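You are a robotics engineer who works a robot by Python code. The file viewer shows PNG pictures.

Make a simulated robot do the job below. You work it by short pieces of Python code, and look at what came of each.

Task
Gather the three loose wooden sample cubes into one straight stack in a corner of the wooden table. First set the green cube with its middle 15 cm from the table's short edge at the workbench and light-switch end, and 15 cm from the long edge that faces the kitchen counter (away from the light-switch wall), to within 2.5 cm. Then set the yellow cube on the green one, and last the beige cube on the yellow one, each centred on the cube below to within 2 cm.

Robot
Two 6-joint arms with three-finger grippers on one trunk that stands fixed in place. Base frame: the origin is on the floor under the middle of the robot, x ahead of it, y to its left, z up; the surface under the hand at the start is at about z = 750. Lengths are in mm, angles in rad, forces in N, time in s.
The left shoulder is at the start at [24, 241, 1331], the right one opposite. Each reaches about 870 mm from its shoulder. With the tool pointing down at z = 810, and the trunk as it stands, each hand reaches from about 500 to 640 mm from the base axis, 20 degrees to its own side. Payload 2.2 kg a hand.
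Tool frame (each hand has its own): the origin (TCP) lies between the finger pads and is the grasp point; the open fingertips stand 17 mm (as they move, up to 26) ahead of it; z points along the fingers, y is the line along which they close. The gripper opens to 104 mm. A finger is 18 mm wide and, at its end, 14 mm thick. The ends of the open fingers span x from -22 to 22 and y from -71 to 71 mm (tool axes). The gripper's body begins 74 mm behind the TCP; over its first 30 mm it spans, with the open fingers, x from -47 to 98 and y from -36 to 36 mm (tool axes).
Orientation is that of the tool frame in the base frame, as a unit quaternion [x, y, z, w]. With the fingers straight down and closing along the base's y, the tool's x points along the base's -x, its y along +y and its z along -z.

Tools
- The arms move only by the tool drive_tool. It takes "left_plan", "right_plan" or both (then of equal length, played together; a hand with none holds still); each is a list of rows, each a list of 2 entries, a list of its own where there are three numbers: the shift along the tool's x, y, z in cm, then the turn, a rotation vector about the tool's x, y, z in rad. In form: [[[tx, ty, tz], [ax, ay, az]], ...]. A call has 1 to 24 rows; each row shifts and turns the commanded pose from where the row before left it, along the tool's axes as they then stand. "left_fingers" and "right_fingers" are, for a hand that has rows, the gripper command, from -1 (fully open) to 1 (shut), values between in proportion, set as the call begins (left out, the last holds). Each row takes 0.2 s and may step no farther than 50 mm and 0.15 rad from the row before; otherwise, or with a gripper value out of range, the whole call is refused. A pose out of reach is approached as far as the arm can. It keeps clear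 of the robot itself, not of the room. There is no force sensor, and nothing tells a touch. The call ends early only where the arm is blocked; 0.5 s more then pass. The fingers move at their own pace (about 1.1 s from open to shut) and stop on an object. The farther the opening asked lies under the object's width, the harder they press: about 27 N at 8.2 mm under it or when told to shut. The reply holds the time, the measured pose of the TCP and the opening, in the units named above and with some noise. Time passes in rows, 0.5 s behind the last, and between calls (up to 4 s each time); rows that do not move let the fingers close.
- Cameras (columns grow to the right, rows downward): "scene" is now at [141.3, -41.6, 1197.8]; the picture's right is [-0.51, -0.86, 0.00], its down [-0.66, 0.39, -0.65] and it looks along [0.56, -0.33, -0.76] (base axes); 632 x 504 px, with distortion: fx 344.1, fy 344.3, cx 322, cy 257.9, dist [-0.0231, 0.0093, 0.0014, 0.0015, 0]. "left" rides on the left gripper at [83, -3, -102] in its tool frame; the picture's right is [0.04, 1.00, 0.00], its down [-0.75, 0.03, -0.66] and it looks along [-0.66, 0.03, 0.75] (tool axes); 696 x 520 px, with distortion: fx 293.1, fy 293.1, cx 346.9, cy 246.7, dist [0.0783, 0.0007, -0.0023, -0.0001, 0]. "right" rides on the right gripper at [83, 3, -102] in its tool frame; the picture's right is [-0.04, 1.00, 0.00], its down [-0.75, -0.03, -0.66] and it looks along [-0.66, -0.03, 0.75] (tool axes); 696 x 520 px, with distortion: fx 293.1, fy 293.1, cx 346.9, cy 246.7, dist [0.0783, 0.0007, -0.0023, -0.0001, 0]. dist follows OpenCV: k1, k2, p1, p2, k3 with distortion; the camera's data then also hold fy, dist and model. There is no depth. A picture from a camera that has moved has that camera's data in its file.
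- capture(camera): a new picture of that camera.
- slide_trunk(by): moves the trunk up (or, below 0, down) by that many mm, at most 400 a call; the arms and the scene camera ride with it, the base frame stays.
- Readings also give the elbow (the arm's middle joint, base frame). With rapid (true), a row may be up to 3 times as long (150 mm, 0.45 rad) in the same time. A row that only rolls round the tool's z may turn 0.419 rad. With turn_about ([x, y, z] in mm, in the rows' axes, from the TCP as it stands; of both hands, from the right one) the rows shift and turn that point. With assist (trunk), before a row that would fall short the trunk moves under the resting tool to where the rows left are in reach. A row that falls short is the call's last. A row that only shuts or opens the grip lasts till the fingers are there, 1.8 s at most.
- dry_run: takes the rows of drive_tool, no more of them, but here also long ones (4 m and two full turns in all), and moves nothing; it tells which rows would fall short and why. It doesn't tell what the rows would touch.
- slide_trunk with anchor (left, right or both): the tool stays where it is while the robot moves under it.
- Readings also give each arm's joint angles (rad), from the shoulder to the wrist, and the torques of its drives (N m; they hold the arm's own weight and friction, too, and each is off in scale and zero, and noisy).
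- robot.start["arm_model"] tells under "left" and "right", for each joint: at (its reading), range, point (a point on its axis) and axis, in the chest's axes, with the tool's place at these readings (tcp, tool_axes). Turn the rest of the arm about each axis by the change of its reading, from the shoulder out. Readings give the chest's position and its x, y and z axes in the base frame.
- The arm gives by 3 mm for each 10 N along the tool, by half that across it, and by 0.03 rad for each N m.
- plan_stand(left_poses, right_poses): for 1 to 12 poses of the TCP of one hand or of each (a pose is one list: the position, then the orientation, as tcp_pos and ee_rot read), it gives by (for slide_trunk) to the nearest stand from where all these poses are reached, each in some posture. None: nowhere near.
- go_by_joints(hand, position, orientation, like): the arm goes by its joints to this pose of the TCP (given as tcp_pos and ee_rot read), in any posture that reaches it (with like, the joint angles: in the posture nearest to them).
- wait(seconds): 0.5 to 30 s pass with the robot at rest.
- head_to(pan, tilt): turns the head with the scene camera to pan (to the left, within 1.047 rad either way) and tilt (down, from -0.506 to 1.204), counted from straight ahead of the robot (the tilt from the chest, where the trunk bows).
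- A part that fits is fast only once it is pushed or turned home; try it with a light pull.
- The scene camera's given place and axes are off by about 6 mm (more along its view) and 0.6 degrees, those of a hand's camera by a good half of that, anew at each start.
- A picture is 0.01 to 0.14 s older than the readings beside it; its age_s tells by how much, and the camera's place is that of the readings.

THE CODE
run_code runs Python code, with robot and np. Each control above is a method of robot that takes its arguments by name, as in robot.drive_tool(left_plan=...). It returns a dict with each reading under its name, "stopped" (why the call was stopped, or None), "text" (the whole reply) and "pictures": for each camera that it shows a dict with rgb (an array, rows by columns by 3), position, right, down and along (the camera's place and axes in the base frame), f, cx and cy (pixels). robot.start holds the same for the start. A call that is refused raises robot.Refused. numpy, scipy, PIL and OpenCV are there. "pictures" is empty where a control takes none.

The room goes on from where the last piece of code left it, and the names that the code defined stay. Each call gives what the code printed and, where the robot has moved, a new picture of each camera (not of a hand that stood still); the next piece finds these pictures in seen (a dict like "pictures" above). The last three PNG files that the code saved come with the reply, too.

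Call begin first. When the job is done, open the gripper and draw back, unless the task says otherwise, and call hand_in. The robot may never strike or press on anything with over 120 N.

Request:
begin()

```text
The code runs in /workdir/runs/start0.
time: 0.0
left_tcp_pos: [502.0, 241.6, 910.0]
left_ee_rot: [0.0, 1.0, 0.0, 0.0]
left_width: 104.0
left_joint angles: [0.45, 0.0, 0.0, 1.517, 0.0, -1.953, 0.0]
left_joint torques: [19.57, 0.21, -0.77, 11.54, -0.18, 0.02, -0.09]
left_elbow: [198.2, 243.5, 1032.8]
right_tcp_pos: [312.6, -413.4, 1042.1]
right_ee_rot: [0.0, 1.0, 0.0, -0.002]
right_width: 104.2
right_joint angles: [-0.185, 1.47, 0.0, 2.232, 1.368, -1.475, 0.661]
right_joint torques: [7.92, 13.61, 1.39, 1.61, -0.02, -0.07, -0.1]
right_elbow: [47.2, -581.8, 1290.8]
trunk travel left (down, up): [-523.0, 219.0]
chest position: [4.3, -0.1, 1330.6]
chest axes: [[0.9999, 0.0004, -0.015], [-0.0004, 1.0, 0.0001], [0.015, -0.0001, 0.9999]]
head pan, tilt: [-0.538, 0.867]
at 0 s; pictures: scene, right, left
```

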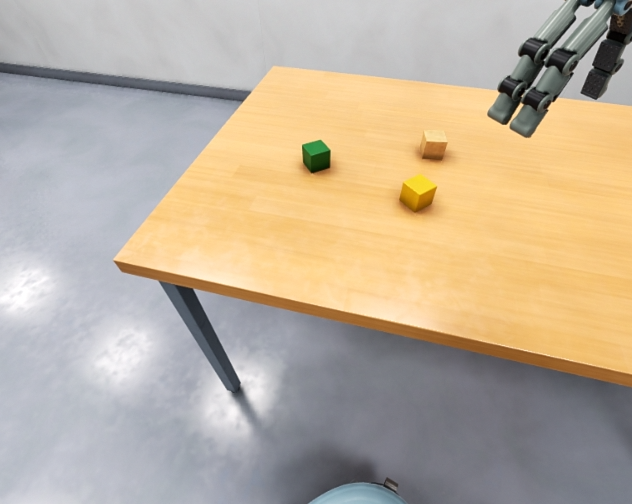

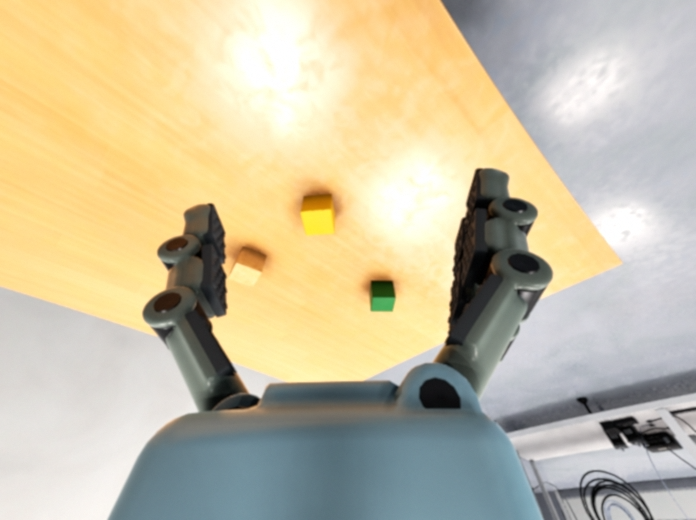

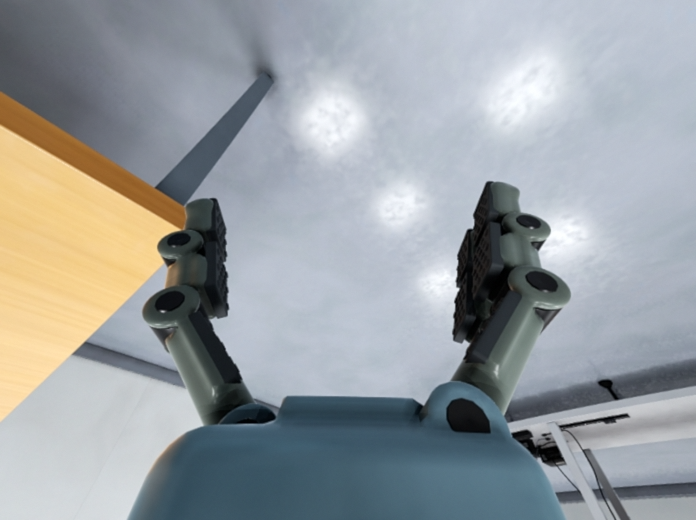

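```python
from PIL import Image
import cv2
print(robot.start.keys())
print(robot.start['arm_model'])
for k,v in robot.start['pictures'].items():
    print(k,{a:b for a,b in v.items() if a!='rgb'})
S0=robot.start['pictures']
views=[]
for pan,tilt in [(1.04,0.15),(0.2,0.15),(-0.5,0.15),(-1.04,0.15)]:
    r=robot.head_to(pan=pan,tilt=tilt)
    c=robot.capture(camera='scene')
    views.append(c['pictures']['scene'])
im=np.vstack([np.hstack([views[0]['rgb'],views[1]['rgb']]),np.hstack([views[2]['rgb'],views[3]['rgb']])])
Image.fromarray(im).save('look.png')
print(r['text'])
```

```text
dict_keys(['stopped', 'text', 'time', 'left_tcp_pos', 'left_ee_rot', 'left_width', 'left_joint angles', 'left_joint torques', 'left_elbow', 'right_tcp_pos', 'right_ee_rot', 'right_width', 'right_joint angles', 'right_joint torques', 'right_elbow', 'trunk travel left (down, up)', 'chest position', 'chest axes', 'head pan, tilt', 'pictures', 'arm_model'])
{'left': {'at': [0.45047, -0.00035, 0.0, 1.51721, -0.00052, -1.95302, 0.00017], 'range': [[-1.15192, 2.96706], [-0.40143, 2.56563], [0.0, 0.0], [0.03491, 2.51327], [-2.86234, 2.86234], [-2.00713, 2.00713], [-3.00197, 3.00197]], 'point': [[19.6, 170.4, 0.2], [19.6, 241.4, 0.2], [64.4, 241.3, -92.5], [196.5, 241.2, -295.4], [301.8, 241.2, -284.3], [500.4, 241.2, -200.9], [501.2, 241.2, -255.9]], 'axis': [[0.0, -1.0, 0.0001], [0.9001, 0.0001, 0.4357], [0.0, 0.0, 0.0], [-0.0001, -1.0, 0.0004], [-0.9221, 0.0, -0.3868], [0.0, -1.0, 0.0], [-0.0151, 0.0, 0.9999]], 'slides': [False, False, False, False, False, False, False], 'tcp': [503.6, 241.2, -413.1], 'tool_axes': [[-0.9999, -0.0002, -0.0151], [-0.0002, 1.0, 0.0], [0.0151, 0.0, -0.9999]]}, 'right': {'at': [-0.1857, 1.46957, 0.0, 2.23315, 1.36869, -1.47515, 0.66165], 'range': [[-1.15192, 2.96706], [-0.40143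, 2.56563], [0.0, 0.0], [0.03491, 2.51327], [-2.86234, 2.86234], [-2.00713, 2.00713], [-3.00197, 3.00197]], 'point': [[19.6, -170.0, 0.3], [19.6, -241.0, 0.3], [17.7, -343.4, -9.9], [43.1, -582.5, -39.4], [140.8, -544.3, -53.7], [310.2, -412.5, -71.9], [311.0, -412.5, -126.9]], 'axis': [[0.0, -1.0, 0.0001], [-0.9829, 0.0, 0.1844], [0.0, 0.0, 0.0], [0.1834, -0.1009, 0.9778], [0.7865, 0.6118, -0.0844], [0.6145, -0.7889, 0.0086], [0.0141, 0.0001, -0.9999]], 'slides': [False, False, False, False, False, False, False], 'tcp': [313.2, -412.5, -284.1], 'tool_axes': [[-0.9999, -0.0002, -0.0141], [-0.0002, 1.0, 0.0001], [0.0141, 0.0001, -0.9999]]}}
scene {'position': array([ 141.3,  -41.6, 1197.8]), 'right': array([-0.5121, -0.8589,  0.    ]), 'down': array([-0.6551,  0.3905, -0.6468]), 'along': array([ 0.5555, -0.3312, -0.7627]), 'f': 344.1, 'cx': 322.0, 'cy': 257.9, 'fy': 344.3, 'dist': array([-0.0231,  0.0093,  0.0014,  0.0015,  0.    ]), 'model': 'radial', 'age_s': 0.046}
right {'position': array([ 230.8, -409.4, 1143.3]), 'right': array([ 3.860e-02,  9.992e-01, -9.000e-04]), 'down': array([ 0.7549, -0.0286,  0.6552]), 'along': array([ 0.6547, -0.026 , -0.7554]), 'f': 293.1, 'cx': 346.9, 'cy': 246.7, 'fy': 293.1, 'dist': array([ 0.0783,  0.0007, -0.0023, -0.0001,  0.    ]), 'model': 'radial', 'age_s': 0.038}
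left {'position': array([ 418.5,  237.9, 1012. ]), 'right': array([-4.100e-02,  9.992e-01,  6.000e-04]), 'down': array([0.7537, 0.0305, 0.6565]), 'along': array([ 0.656 ,  0.0273, -0.7543]), 'f': 293.1, 'cx': 346.9, 'cy': 246.7, 'fy': 293.1, 'dist': array([ 0.0783,  0.0007, -0.0023, -0.0001,  0.    ]), 'model': 'radial', 'age_s': 0.024}
time: 6.4
left_tcp_pos: [502.0, 241.4, 910.0]
left_ee_rot: [0.0, 1.0, 0.0, 0.0]
left_width: 104.0
left_joint angles: [0.45, 0.0, 0.0, 1.517, 0.0, -1.953, 0.0]
left_joint torques: [19.61, 0.04, -0.85, 11.56, -0.19, 0.07, -0.1]
left_elbow: [198.2, 243.5, 1032.8]
right_tcp_pos: [312.4, -413.5, 1042.1]
right_ee_rot: [0.0, 1.0, 0.0, -0.002]
right_width: 104.2
right_joint angles: [-0.185, 1.47, 0.0, 2.232, 1.368, -1.475, 0.661]
right_joint torques: [7.75, 13.76, 1.34, 1.49, 0.0, -0.06, -0.07]
right_elbow: [47.2, -581.8, 1290.8]
trunk travel left (down, up): [-523.0, 219.0]
chest position: [4.3, -0.1, 1330.6]
chest axes: [[0.9999, 0.0, -0.015], [0.0, 1.0, 0.0001], [0.015, -0.0001, 0.9999]]
head pan, tilt: [-1.042, 0.148]
at 6 s; pictures: scene, look.png
```

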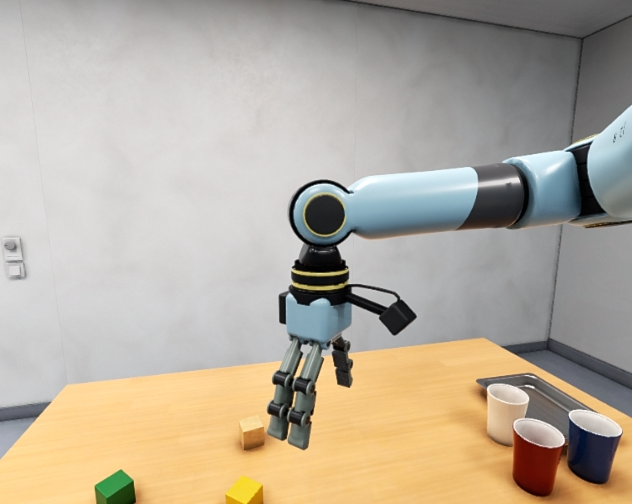

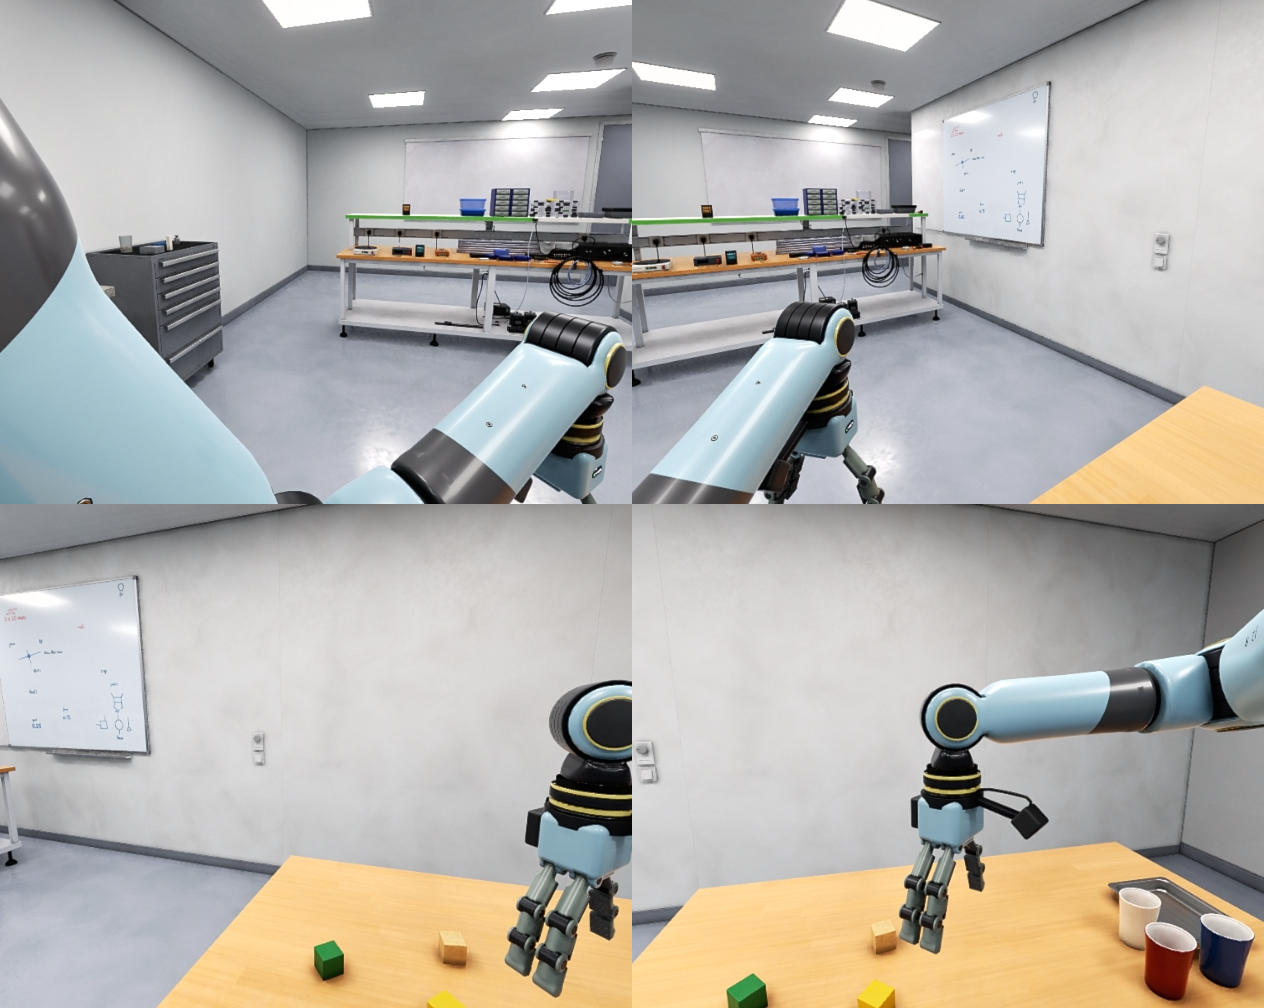

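```python
from scipy.spatial.transform import Rotation as Rot
np.set_printoptions(precision=3,suppress=True)
def Kof(p): return np.array([[p['f'],0,p['cx']],[0,p.get('fy',p['f']),p['cy']],[0,0,1]])
def Rof(p): return np.array([p['right'],p['down'],p['along']]).T
def ray(p,uv):
    n=cv2.undistortPoints(np.array(uv,float).reshape(-1,1,2),Kof(p),np.array(p['dist'],float)).reshape(-1,2)
    d=np.c_[n,np.ones(len(n))]@Rof(p).T
    return d/np.linalg.norm(d,axis=1,keepdims=True)
def onz(p,uv,z):
    d=ray(p,uv); o=np.array(p['position'])
    return o+d*((z-o[2])/d[:,2:3])
def proj(p,X):
    X=np.array(X,float).reshape(-1,3)
    c=(X-p['position'])@Rof(p)
    return cv2.projectPoints(c,np.zeros(3),np.zeros(3),Kof(p),np.array(p['dist'],float))[0].reshape(-1,2)
def tri(lst):
    A=np.zeros((3,3));b=np.zeros(3)
    for p,uv in lst:
        d=ray(p,uv)[0];M=np.eye(3)-np.outer(d,d);A+=M;b+=M@p['position']
    X=np.linalg.solve(A,b)
    return X,[np.round(proj(p,X)[0]-uv,1) for p,uv in lst]
def crop(p,box,s,name):
    im=Image.fromarray(p['rgb']).crop(box); im=im.resize((im.width*s,im.height*s),Image.BICUBIC); im.save(name)
print(onz(S0['scene'],[[114,261],[274,66],[631,374]],750))
print(onz(S0['right'],[[622,264],[441,0]],750))
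print(tri([(S0['scene'],[114,261]),(S0['right'],[622,264])]))
for n,a,b in [('g',[316,156],[382,296]),('y',[418,192],[318,215]),('b',[433,144],[248,266])]:
    print(n,tri([(S0['scene'],a),(S0['right'],b)]))
robot.head_to(pan=-0.25,tilt=0.85)
V1=robot.capture(camera='scene')['pictures']['scene']
crop(V1,(100,30,632,330),2,'a.png')
crop(S0['right'],(200,150,440,340),5,'b.png')
```

```text
[[ 644.095   72.994  750.   ]
 [1260.441 -524.136  750.   ]
 [  81.837 -486.815  750.   ]]
[[ 631.459   59.044  750.   ]
 [ 251.872 -317.064  750.   ]]
(array([647.006,  74.011, 741.211]), [array([1.4, 2.4]), array([0.6, 2.6])])
g (array([ 690.605, -357.534,  775.431]), [array([1.4, 3.4]), array([0.5, 3.9])])
y (array([ 487.128, -462.39 ,  780.033]), [array([1.4, 2.2]), array([0.6, 3.2])])
b (array([ 588.47 , -593.012,  785.171]), [array([1.5, 3.1]), array([0.6, 4.2])])
at 8 s; pictures: scene, a.png, b.png
```

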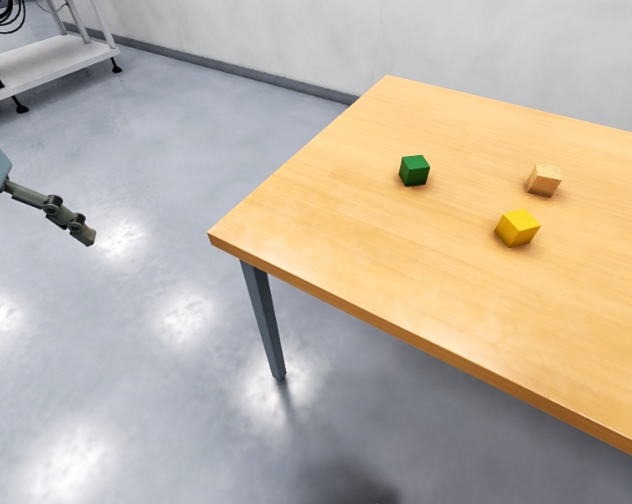

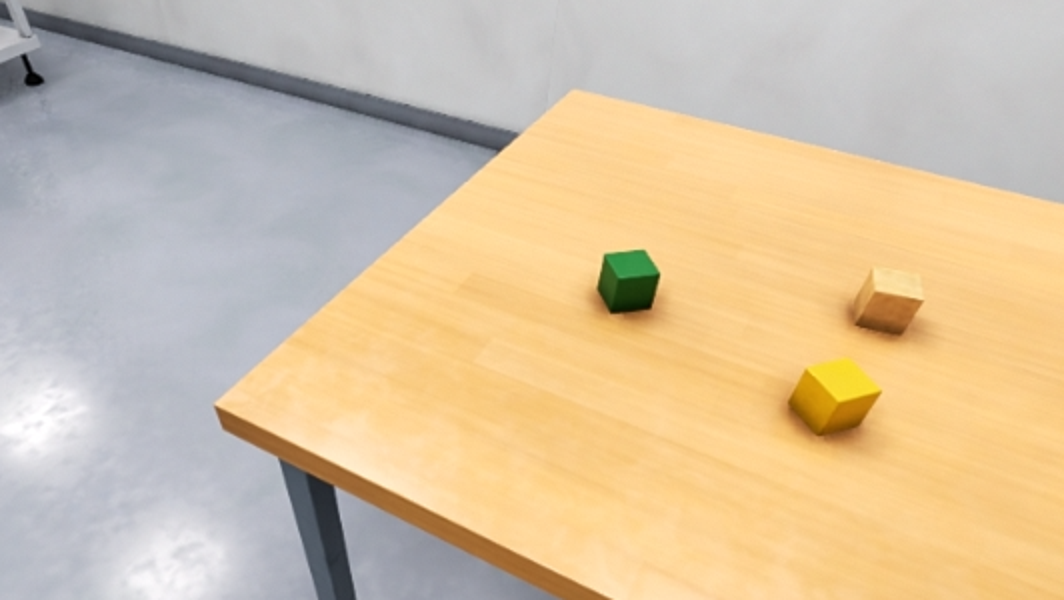

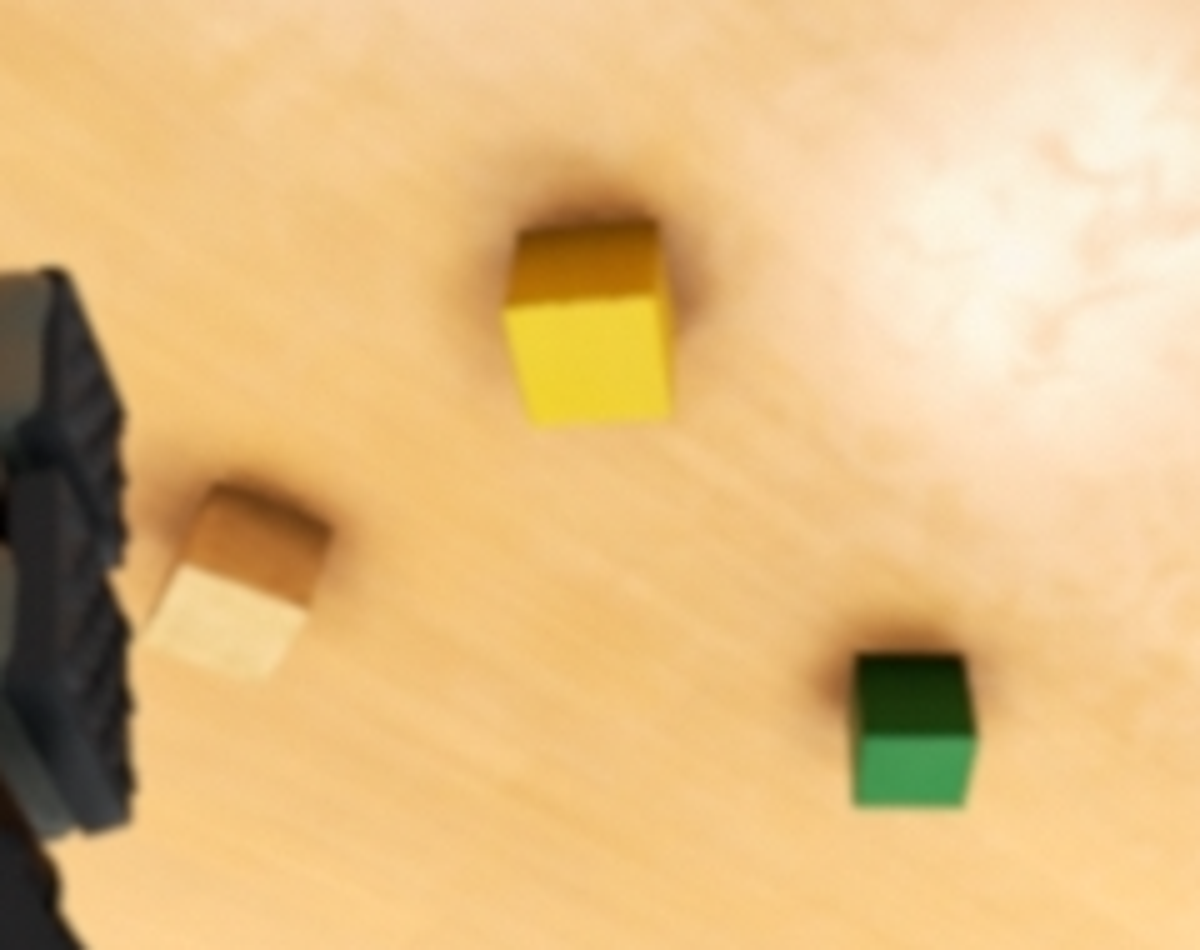

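```python
def Rt(yaw,tilt=0):
    # tool down; yaw about base z; tilt: fingers lean forward (along the yawed +x)
    return Rot.from_euler('z',yaw)*Rot.from_euler('y',-tilt)*Rot.from_quat([0,1,0,0])
def pose(p,yaw,tilt=0): return list(map(float,p))+list(map(float,Rt(yaw,tilt).as_quat()))
print(Rt(0,0.3).as_matrix())
for t in [0,0.15,0.3,0.45]:
  for n,p,y in [('g',[690,-358,775],0),('y',[487,-462,775],0),('b',[588,-593,775],-0.45),('t',[640,-146,775],0),('t3',[640,-146,930],0)]:
    try:
        r=robot.plan_stand(right_poses=[pose(p,y,t)])
        print(t,n,r['text'])
    except Exception as e: print(t,n,e)
```

```text
[[-0.955  0.     0.296]
 [ 0.     1.     0.   ]
 [-0.296  0.    -0.955]]
0 g by: None
0 y by: -200.0
0 b by: -500.0
0 t by: -200.0
0 t3 by: -100.0
0.15 g by: -300.0
0.15 y by: -200.0
0.15 b by: -500.0
0.15 t by: -200.0
0.15 t3 by: -100.0
0.3 g by: -300.0
0.3 y by: -100.0
0.3 b by: -500.0
0.3 t by: -300.0
0.3 t3 by: -200.0
0.45 g by: -400.0
0.45 y by: -100.0
0.45 b by: -400.0
0.45 t by: -300.0
0.45 t3 by: -200.0
at 8 s; pictures: scene
```

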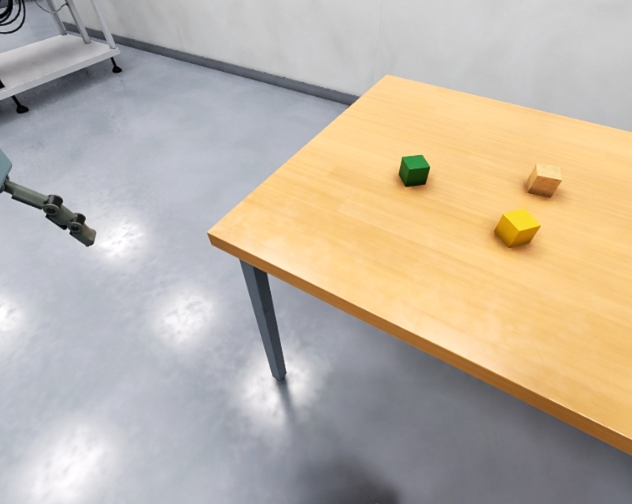

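```python
from scipy.optimize import least_squares
AM=robot.start['arm_model']
def fk(h,q,cp,ca):
    m=AM[h];T=np.eye(4);pts=[]
    for i in range(7):
        a=np.array(m['axis'][i]);p=np.array(m['point'][i])
        pts.append(T[:3,:3]@p+T[:3,3])
        if np.linalg.norm(a)<.5: continue
        R=Rot.from_rotvec(a/np.linalg.norm(a)*(q[i]-m['at'][i])).as_matrix()
        M=np.eye(4);M[:3,:3]=R;M[:3,3]=p-R@p;T=T@M
    C=np.array(ca).T
    P=C@(T[:3,:3]@m['tcp']+T[:3,3])+cp
    return P,C@T[:3,:3]@np.array(m['tool_axes']).T,np.array(pts)@C.T+cp
def ik(h,p,R,cp,ca,q0):
    m=AM[h];idx=[0,1,3,4,5,6];rg=np.array(m['range'])[idx]
    def f(x):
        q=np.zeros(7);q[idx]=x;P,RR,_=fk(h,q,cp,ca)
        return np.r_[P-p,200*(Rot.from_matrix(RR)*R.inv()).as_rotvec()]
    s=least_squares(f,np.clip(np.array(q0)[idx],rg[:,0]+1e-3,rg[:,1]-1e-3),bounds=(rg[:,0],rg[:,1]))
    q=np.zeros(7);q[idx]=s.x
    return q,np.linalg.norm(s.fun),fk(h,q,cp,ca)[2][3]
st=robot.wait(seconds=0.5)
ca=st['chest axes'];q0=st['right_joint angles']
for dz in [-200,-250,-300]:
  cp=np.array(st['chest position'])+[0,0,dz]
  for t in [0.3,0.45]:
    for n,p,y in [('g',[690,-358,775],0),('y',[487,-462,775],0),('b',[588,-593,775],-0.45),('t',[640,-146,775],0),('t3',[640,-146,930],0)]:
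        q,e,el=ik('right',np.array(p),Rt(y,t),cp,ca,q0)
        print(dz,t,n,q,round(e,1),el.round())
```

```text
-200 0.3 g [ 0.954  0.2    0.     0.784  0.161 -1.435 -0.142] 0.0 [ 313. -309.  957.]
-200 0.3 y [ 0.271  0.725  0.     1.698  0.725 -1.623  0.084] 0.0 [ 118. -469.  890.]
-200 0.3 b [ 0.784  0.611  0.     0.894  0.409 -1.446  0.076] 0.0 [ 241. -438.  950.]
-200 0.3 t [ 0.741 -0.195  0.     1.184 -0.178 -1.616  0.073] 0.0 [ 270. -175.  899.]
-200 0.3 t3 [ 0.955 -0.21   0.     1.306 -0.181 -1.951  0.059] 0.0 [ 313. -169.  957.]
-200 0.45 g [ 0.816  0.218  0.     1.003  0.209 -1.366 -0.119] 0.0 [ 286. -315.  919.]
-200 0.45 y [ 0.144  0.808  0.     1.786  0.77  -1.402  0.157] 0.0 [  85. -489.  899.]
-200 0.45 b [ 0.632  0.647  0.     1.089  0.456 -1.339  0.161] 0.0 [ 207. -448.  925.]
-200 0.45 t [ 0.634 -0.214  0.     1.33  -0.211 -1.505  0.051] 0.0 [ 243. -168.  875.]
-200 0.45 t3 [ 0.856 -0.235  0.     1.462 -0.227 -1.856  0.026] 0.0 [ 293. -161.  931.]
-250 0.3 g [ 0.986  0.207  0.     0.881  0.162 -1.563 -0.131] 0.0 [ 318. -312.  916.]
-250 0.3 y [ 0.336  0.778  0.     1.757  0.79  -1.724  0.132] 0.0 [ 130. -482.  858.]
-250 0.3 b [ 0.823  0.638  0.     0.979  0.416 -1.567  0.092] 0.0 [ 244. -445.  912.]
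-250 0.3 t [ 0.793 -0.203  0.     1.252 -0.183 -1.736  0.064] 0.0 [ 282. -172.  863.]
-250 0.3 t3 [ 1.047 -0.211  0.     1.288 -0.179 -2.007  0.063] 6.3 [ 328. -169.  934.]
-250 0.45 g [ 0.857  0.228  0.     1.087  0.211 -1.49  -0.106] 0.0 [ 294. -319.  881.]
-250 0.45 y [ 0.2    0.885  0.     1.849  0.847 -1.487  0.215] 0.0 [  94. -507.  872.]
-250 0.45 b [ 0.674  0.68   0.     1.167  0.472 -1.456  0.177] 0.0 [ 212. -457.  888.]
-250 0.45 t [ 0.69  -0.225  0.     1.399 -0.219 -1.628  0.038] 0.0 [ 257. -165.  838.]
-250 0.45 t3 [ 0.955 -0.234  0.     1.454 -0.222 -1.947  0.029] 0.0 [ 312. -161.  908.]
-300 0.3 g [ 1.041  0.212  0.     0.934  0.158 -1.671 -0.126] 0.0 [ 327. -313.  883.]
-300 0.3 y [ 0.424  0.815  0.     1.792  0.846 -1.83   0.166] 0.0 [ 146. -491.  827.]
-300 0.3 b [ 0.887  0.655  0.     1.028  0.41  -1.675  0.093] 0.0 [ 252. -450.  879.]
-300 0.3 t [ 0.862 -0.209  0.     1.292 -0.185 -1.845  0.059] 0.0 [ 296. -170.  831.]
-300 0.3 t3 [ 1.15  -0.211  0.     1.226 -0.175 -2.007  0.074] 22.9 [ 341. -169.  917.]
-300 0.45 g [ 0.917  0.234  0.     1.138  0.21  -1.6   -0.098] 0.0 [ 305. -321.  847.]
-300 0.45 y [ 0.281  0.945  0.     1.89   0.922 -1.578  0.257] 0.0 [ 106. -519.  844.]
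-300 0.45 b [ 0.741  0.703  0.     1.216  0.477 -1.567  0.18 ] 0.0 [ 220. -463.  855.]
-300 0.45 t [ 0.761 -0.232  0.     1.442 -0.225 -1.742  0.03 ] 0.0 [ 273. -162.  806.]
-300 0.45 t3 [ 1.058 -0.232  0.     1.425 -0.217 -2.007  0.036] 4.2 [ 328. -162.  889.]
at 8 s; pictures: scene
```

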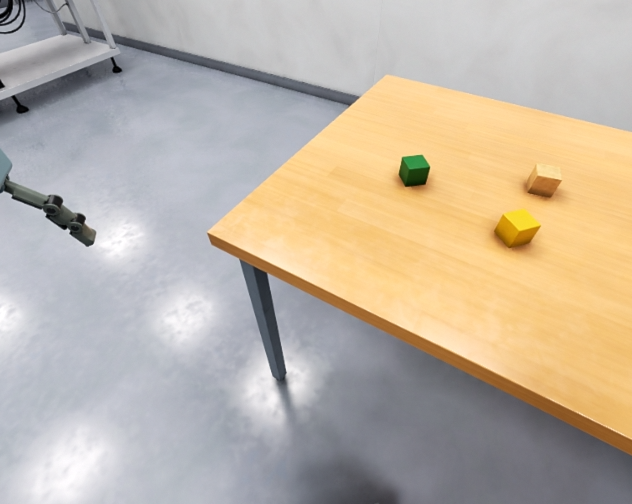

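```python
def state():
    global st
    st=robot.wait(seconds=0.5); return st
def cur(h='right'): return np.array(st[h+'_tcp_pos']),Rot.from_quat(st[h+'_ee_rot'])
def rows_to(p0,R0,p1,R1,step=30,astep=0.1):
    p1=np.array(p1,float);rv=(R0.inv()*R1).as_rotvec()
    n=int(max(1,np.ceil(np.linalg.norm(p1-p0)/step),np.ceil(np.linalg.norm(rv)/astep)))
    rows=[]
    for i in range(n):
        Ri=R0*Rot.from_rotvec(rv*i/n)
        rows.append([list(map(float,Ri.inv().apply((p1-p0)/n)/10)),list(map(float,rv/n))])
    return rows
def brief(h='right'):
    p,R=cur(h);z=R.apply([0,0,1]);y=R.apply([0,1,0])
    print(f"t={st['time']} {h} p={p} yaw={np.arctan2(-y[0],y[1]):.3f} z={z} w={st[h+'_width']} q={st[h+'_joint angles']} elbow={st[h+'_elbow']} chest={st['chest position']} stopped={st['stopped']}")
def move(p,R,h='right',step=30,astep=0.1,fingers=None,dry=False):
    global st
    p0,R0=cur(h);rows=rows_to(p0,R0,p,R,step,astep)
    if dry:
        print(robot.dry_run(**{h+'_plan':rows})['text']);return
    for i in range(0,len(rows),24):
        kw={h+'_plan':rows[i:i+24]}
        if fingers is not None: kw[h+'_fingers']=fingers
        st=robot.drive_tool(**kw)
        if st['stopped']: print(st['text']);break
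    brief(h)
    return not st['stopped']
def snap(c): return robot.capture(camera=c)['pictures'][c]
move([470,-380,1030],Rt(0,0.2),dry=True)
move([470,-380,1030],Rt(0,0.2))
print(st['text'])
R1=snap('right')
```

```text
right hand would fall short: row 5 (row 5: joint 5 at its end (1 is at the shoulder); short by 28.0 mm and 0.017 rad; another posture of the arm reaches the last pose; with assist the robot looks for a place from which the rows are in reach)
t=10.0 right p=[ 418.4 -391.9 1030.8] yaw=0.003 z=[ 0.146  0.01  -0.989] w=104.2 q=[0.269, 0.71, 0.0, 2.019, 0.808, -2.005, 0.321] elbow=[117.7, -468.6, 1085.2] chest=[4.1, -0.2, 1330.7] stopped=None
time: 10.0
left_tcp_pos: [501.8, 241.1, 910.3]
left_ee_rot: [0.0, 1.0, 0.0, 0.0]
left_width: 104.0
left_joint angles: [0.45, -0.002, 0.0, 1.517, -0.002, -1.953, 0.0]
left_joint torques: [20.08, 0.6, -0.74, 11.67, -0.15, 0.02, -0.1]
left_elbow: [198.2, 243.5, 1032.8]
right_tcp_pos: [418.4, -391.9, 1030.8]
right_ee_rot: [-0.001, 0.997, 0.005, 0.073]
right_width: 104.2
right_joint angles: [0.269, 0.71, 0.0, 2.019, 0.808, -2.005, 0.321]
right_joint torques: [11.56, 9.44, 1.35, 5.85, -0.17, 0.29, -0.02]
right_elbow: [117.7, -468.6, 1085.2]
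right hand out of reach, approached as far as the arm can: row 5 (row 5: joint 5 at its end (1 is at the shoulder); short by 28.0 mm and 0.017 rad)
right joints allow a turn about the tool's z of: [2.618, -3.316]
trunk travel left (down, up): [-523.0, 219.0]
chest position: [4.1, -0.2, 1330.7]
chest axes: [[0.9999, 0.0, -0.0148], [0.0, 1.0, 0.0002], [0.0148, -0.0002, 0.9999]]
head pan, tilt: [-0.25, 0.852]
at 10 s; pictures: scene, right
```

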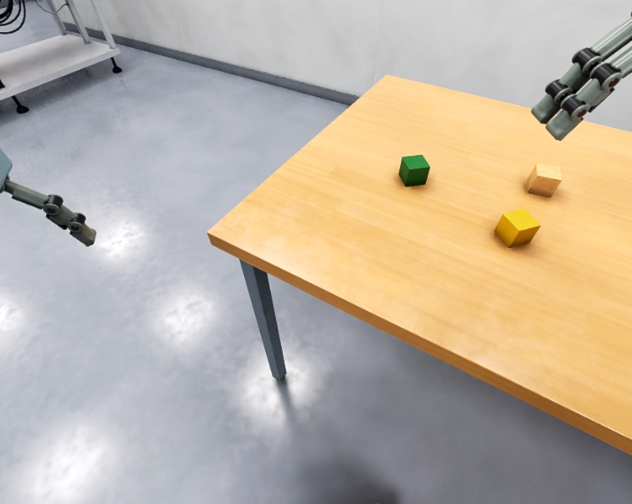

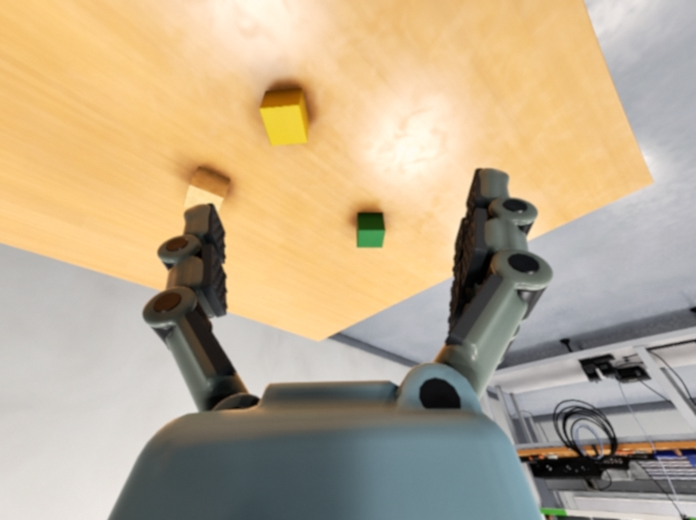

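```python
V2=snap('scene')
st=robot.slide_trunk(by=-100)
print(st['text'])
R2=snap('right');V3=snap('scene')
```

```text
time: 11.8
left_tcp_pos: [502.1, 241.5, 811.2]
left_ee_rot: [0.0, 1.0, 0.0, 0.0]
left_width: 104.0
left_joint angles: [0.456, 0.0, 0.0, 1.548, 0.0, -1.96, 0.0]
left_joint torques: [18.65, 0.43, -0.53, 11.51, -0.15, 0.13, -0.1]
left_elbow: [195.7, 239.3, 929.7]
right_tcp_pos: [417.5, -390.8, 933.3]
right_ee_rot: [-0.001, 0.997, 0.004, 0.073]
right_width: 104.2
right_joint angles: [0.272, 0.737, 0.0, 2.046, 0.833, -1.991, 0.346]
right_joint torques: [11.14, 9.67, 1.3, 4.85, -0.18, 0.27, -0.08]
right_elbow: [115.8, -470.4, 992.7]
trunk travel left (down, up): [-423.0, 319.0]
chest position: [11.8, -0.5, 1234.1]
chest axes: [[0.999, 0.0, -0.0441], [0.0, 1.0, 0.0], [0.0441, 0.0, 0.999]]
head pan, tilt: [-0.25, 0.852]
at 12 s; pictures: scene, right, left
```

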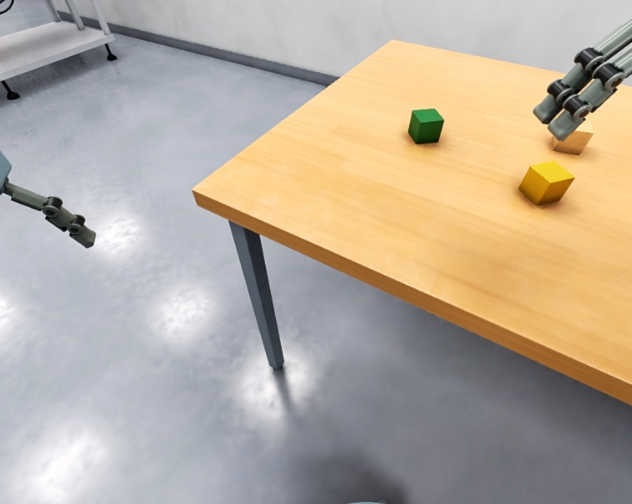

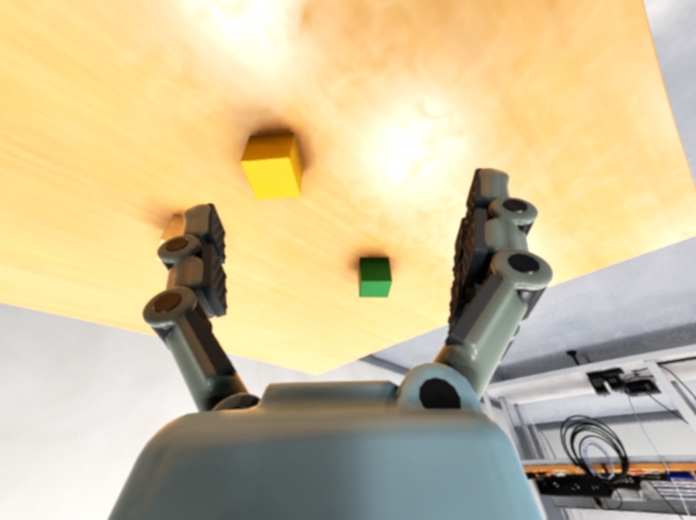

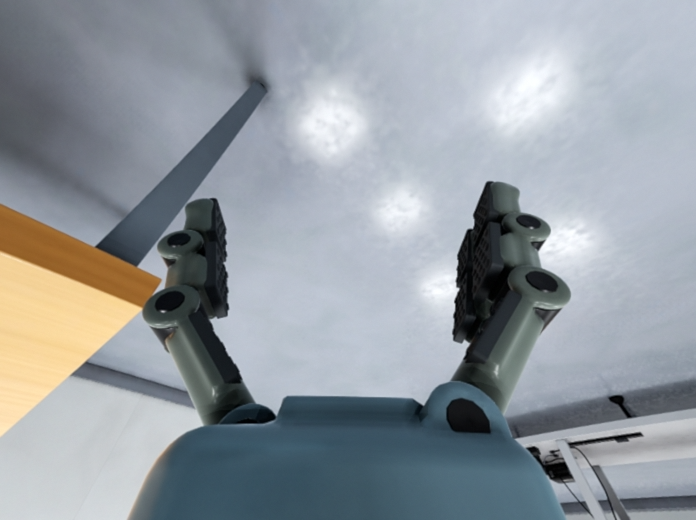

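```python
def chk(p,R,h='right'):
    q,e,el=ik(h,np.array(p,float),R,np.array(st['chest position']),st['chest axes'],st[h+'_joint angles'])
    print('ik',p,q,round(e,1),el.round());return e<1
P=[([540,-170,940],Rt(0.35,0.3)),([560,-460,930],Rt(-0.2,0.3))]
if all(chk(*a) for a in P):
    move(*P[0]);R3=snap('right')
    move(*P[1]);R4=snap('right')
    crop(R3,(0,0,696,420),2,'a.png');crop(R4,(0,0,696,420),2,'b.png')
```

```text
ik [540, -170, 940] [ 0.554 -0.167  0.     1.79  -0.068 -2.007 -0.327] 2.2 [ 223. -185.  953.]
at 12 s; pictures: none, as the robot has not moved
```

```python
P=[([540,-180,910],Rt(0.35,0.32)),([560,-460,910],Rt(-0.2,0.3))]
if all(chk(*a) for a in P):
    move(*P[0]);R3=snap('right')
    move(*P[1]);R4=snap('right')
    crop(R3,(0,0,696,420),2,'a.png');crop(R4,(0,0,696,420),2,'b.png')
```

```text
ik [540, -180, 910] [ 0.499 -0.126  0.     1.777 -0.017 -1.93  -0.32 ] 0.0 [ 208. -198.  941.]
ik [560, -460, 910] [ 0.567  0.547  0.     1.5    0.48  -1.737  0.144] 0.0 [ 204. -420.  995.]
t=12.4 right p=[ 424.6 -377.6  931. ] yaw=0.031 z=[ 0.161  0.016 -0.987] w=104.2 q=[0.288, 0.668, 0.0, 2.046, 0.771, -2.009, 0.3] elbow=[128.3, -454.1, 982.2] chest=[11.9, -0.9, 1234.0] stopped=None
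t=14.0 right p=[ 562.2 -459.1  909.7] yaw=-0.201 z=[ 0.287 -0.049 -0.957] w=104.2 q=[0.572, 0.548, 0.0, 1.496, 0.487, -1.74, 0.147] elbow=[204.9, -418.6, 995.1] chest=[12.1, -0.7, 1233.9] stopped=None
at 14 s; pictures: scene, right, a.png, b.png
```

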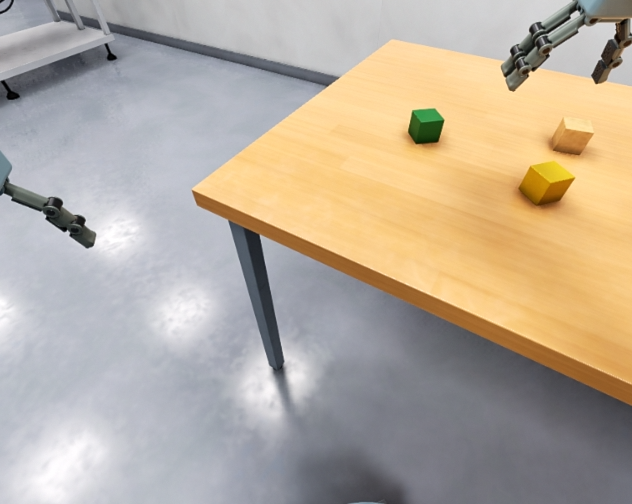

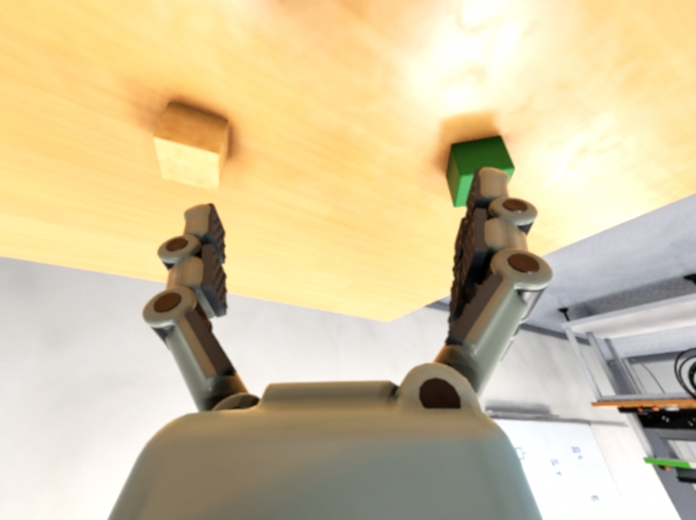

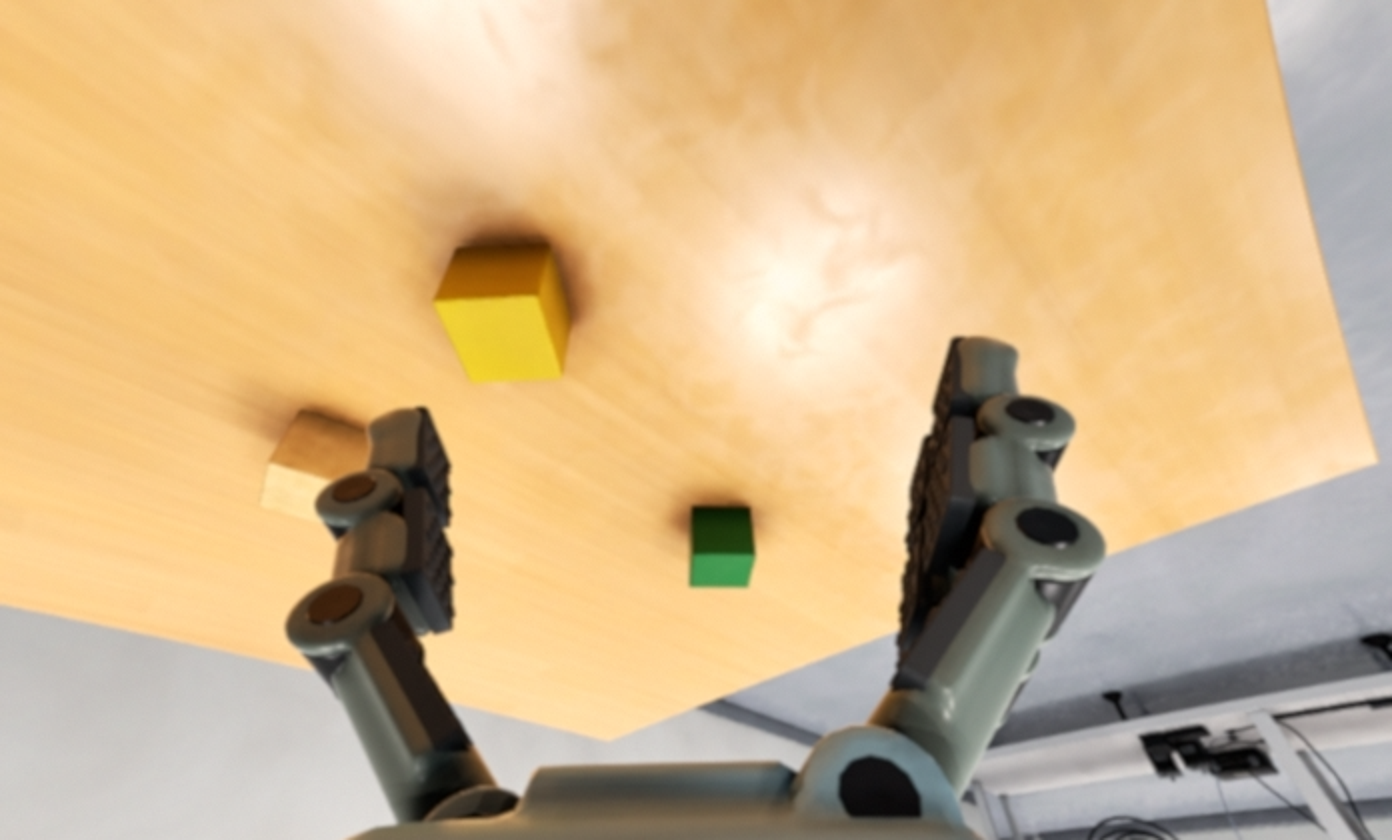

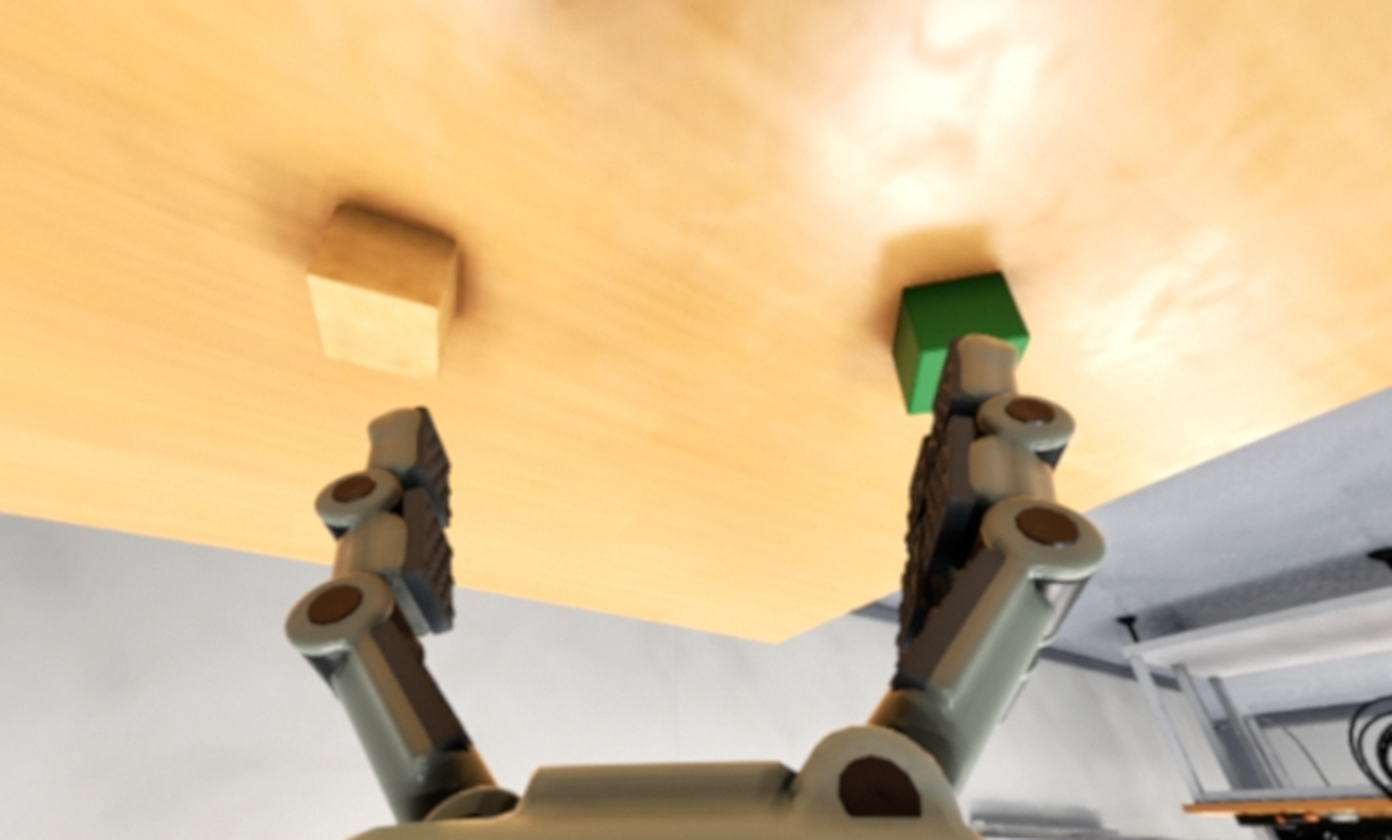

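```python
def move(p,R,h='right',step=30,astep=0.1,fingers=None,force=False):
    global st
    p0,R0=cur(h);rows=rows_to(p0,R0,p,R,step,astep)
    for i in range(0,len(rows),24):
        kw={h+'_plan':rows[i:i+24]}
        d=robot.dry_run(**kw)['text']
        if 'short' in d and not force:
            print('DRY:',d); raise RuntimeError('would fall short')
        if fingers is not None: kw[h+'_fingers']=fingers
        st=robot.drive_tool(**kw)
        if st['stopped'] or 'out of reach' in st['text']:
            print(st['text']); raise RuntimeError('stopped')
    brief(h)
print(robot.dry_run(right_plan=rows_to(*cur(),*P[0]))['text'])
move(*P[0]);R5=snap('right')
crop(R5,(0,0,696,420),2,'a.png')
```

```text
every row is in reach
t=16.5 right p=[ 538.7 -180.5  908.4] yaw=0.344 z=[ 0.3    0.095 -0.949] w=104.2 q=[0.49, -0.136, 0.0, 1.787, -0.045, -1.925, -0.33] elbow=[206.2, -197.7, 936.3] chest=[12.1, -0.5, 1234.0] stopped=None
at 16 s; pictures: scene, right, a.png
```

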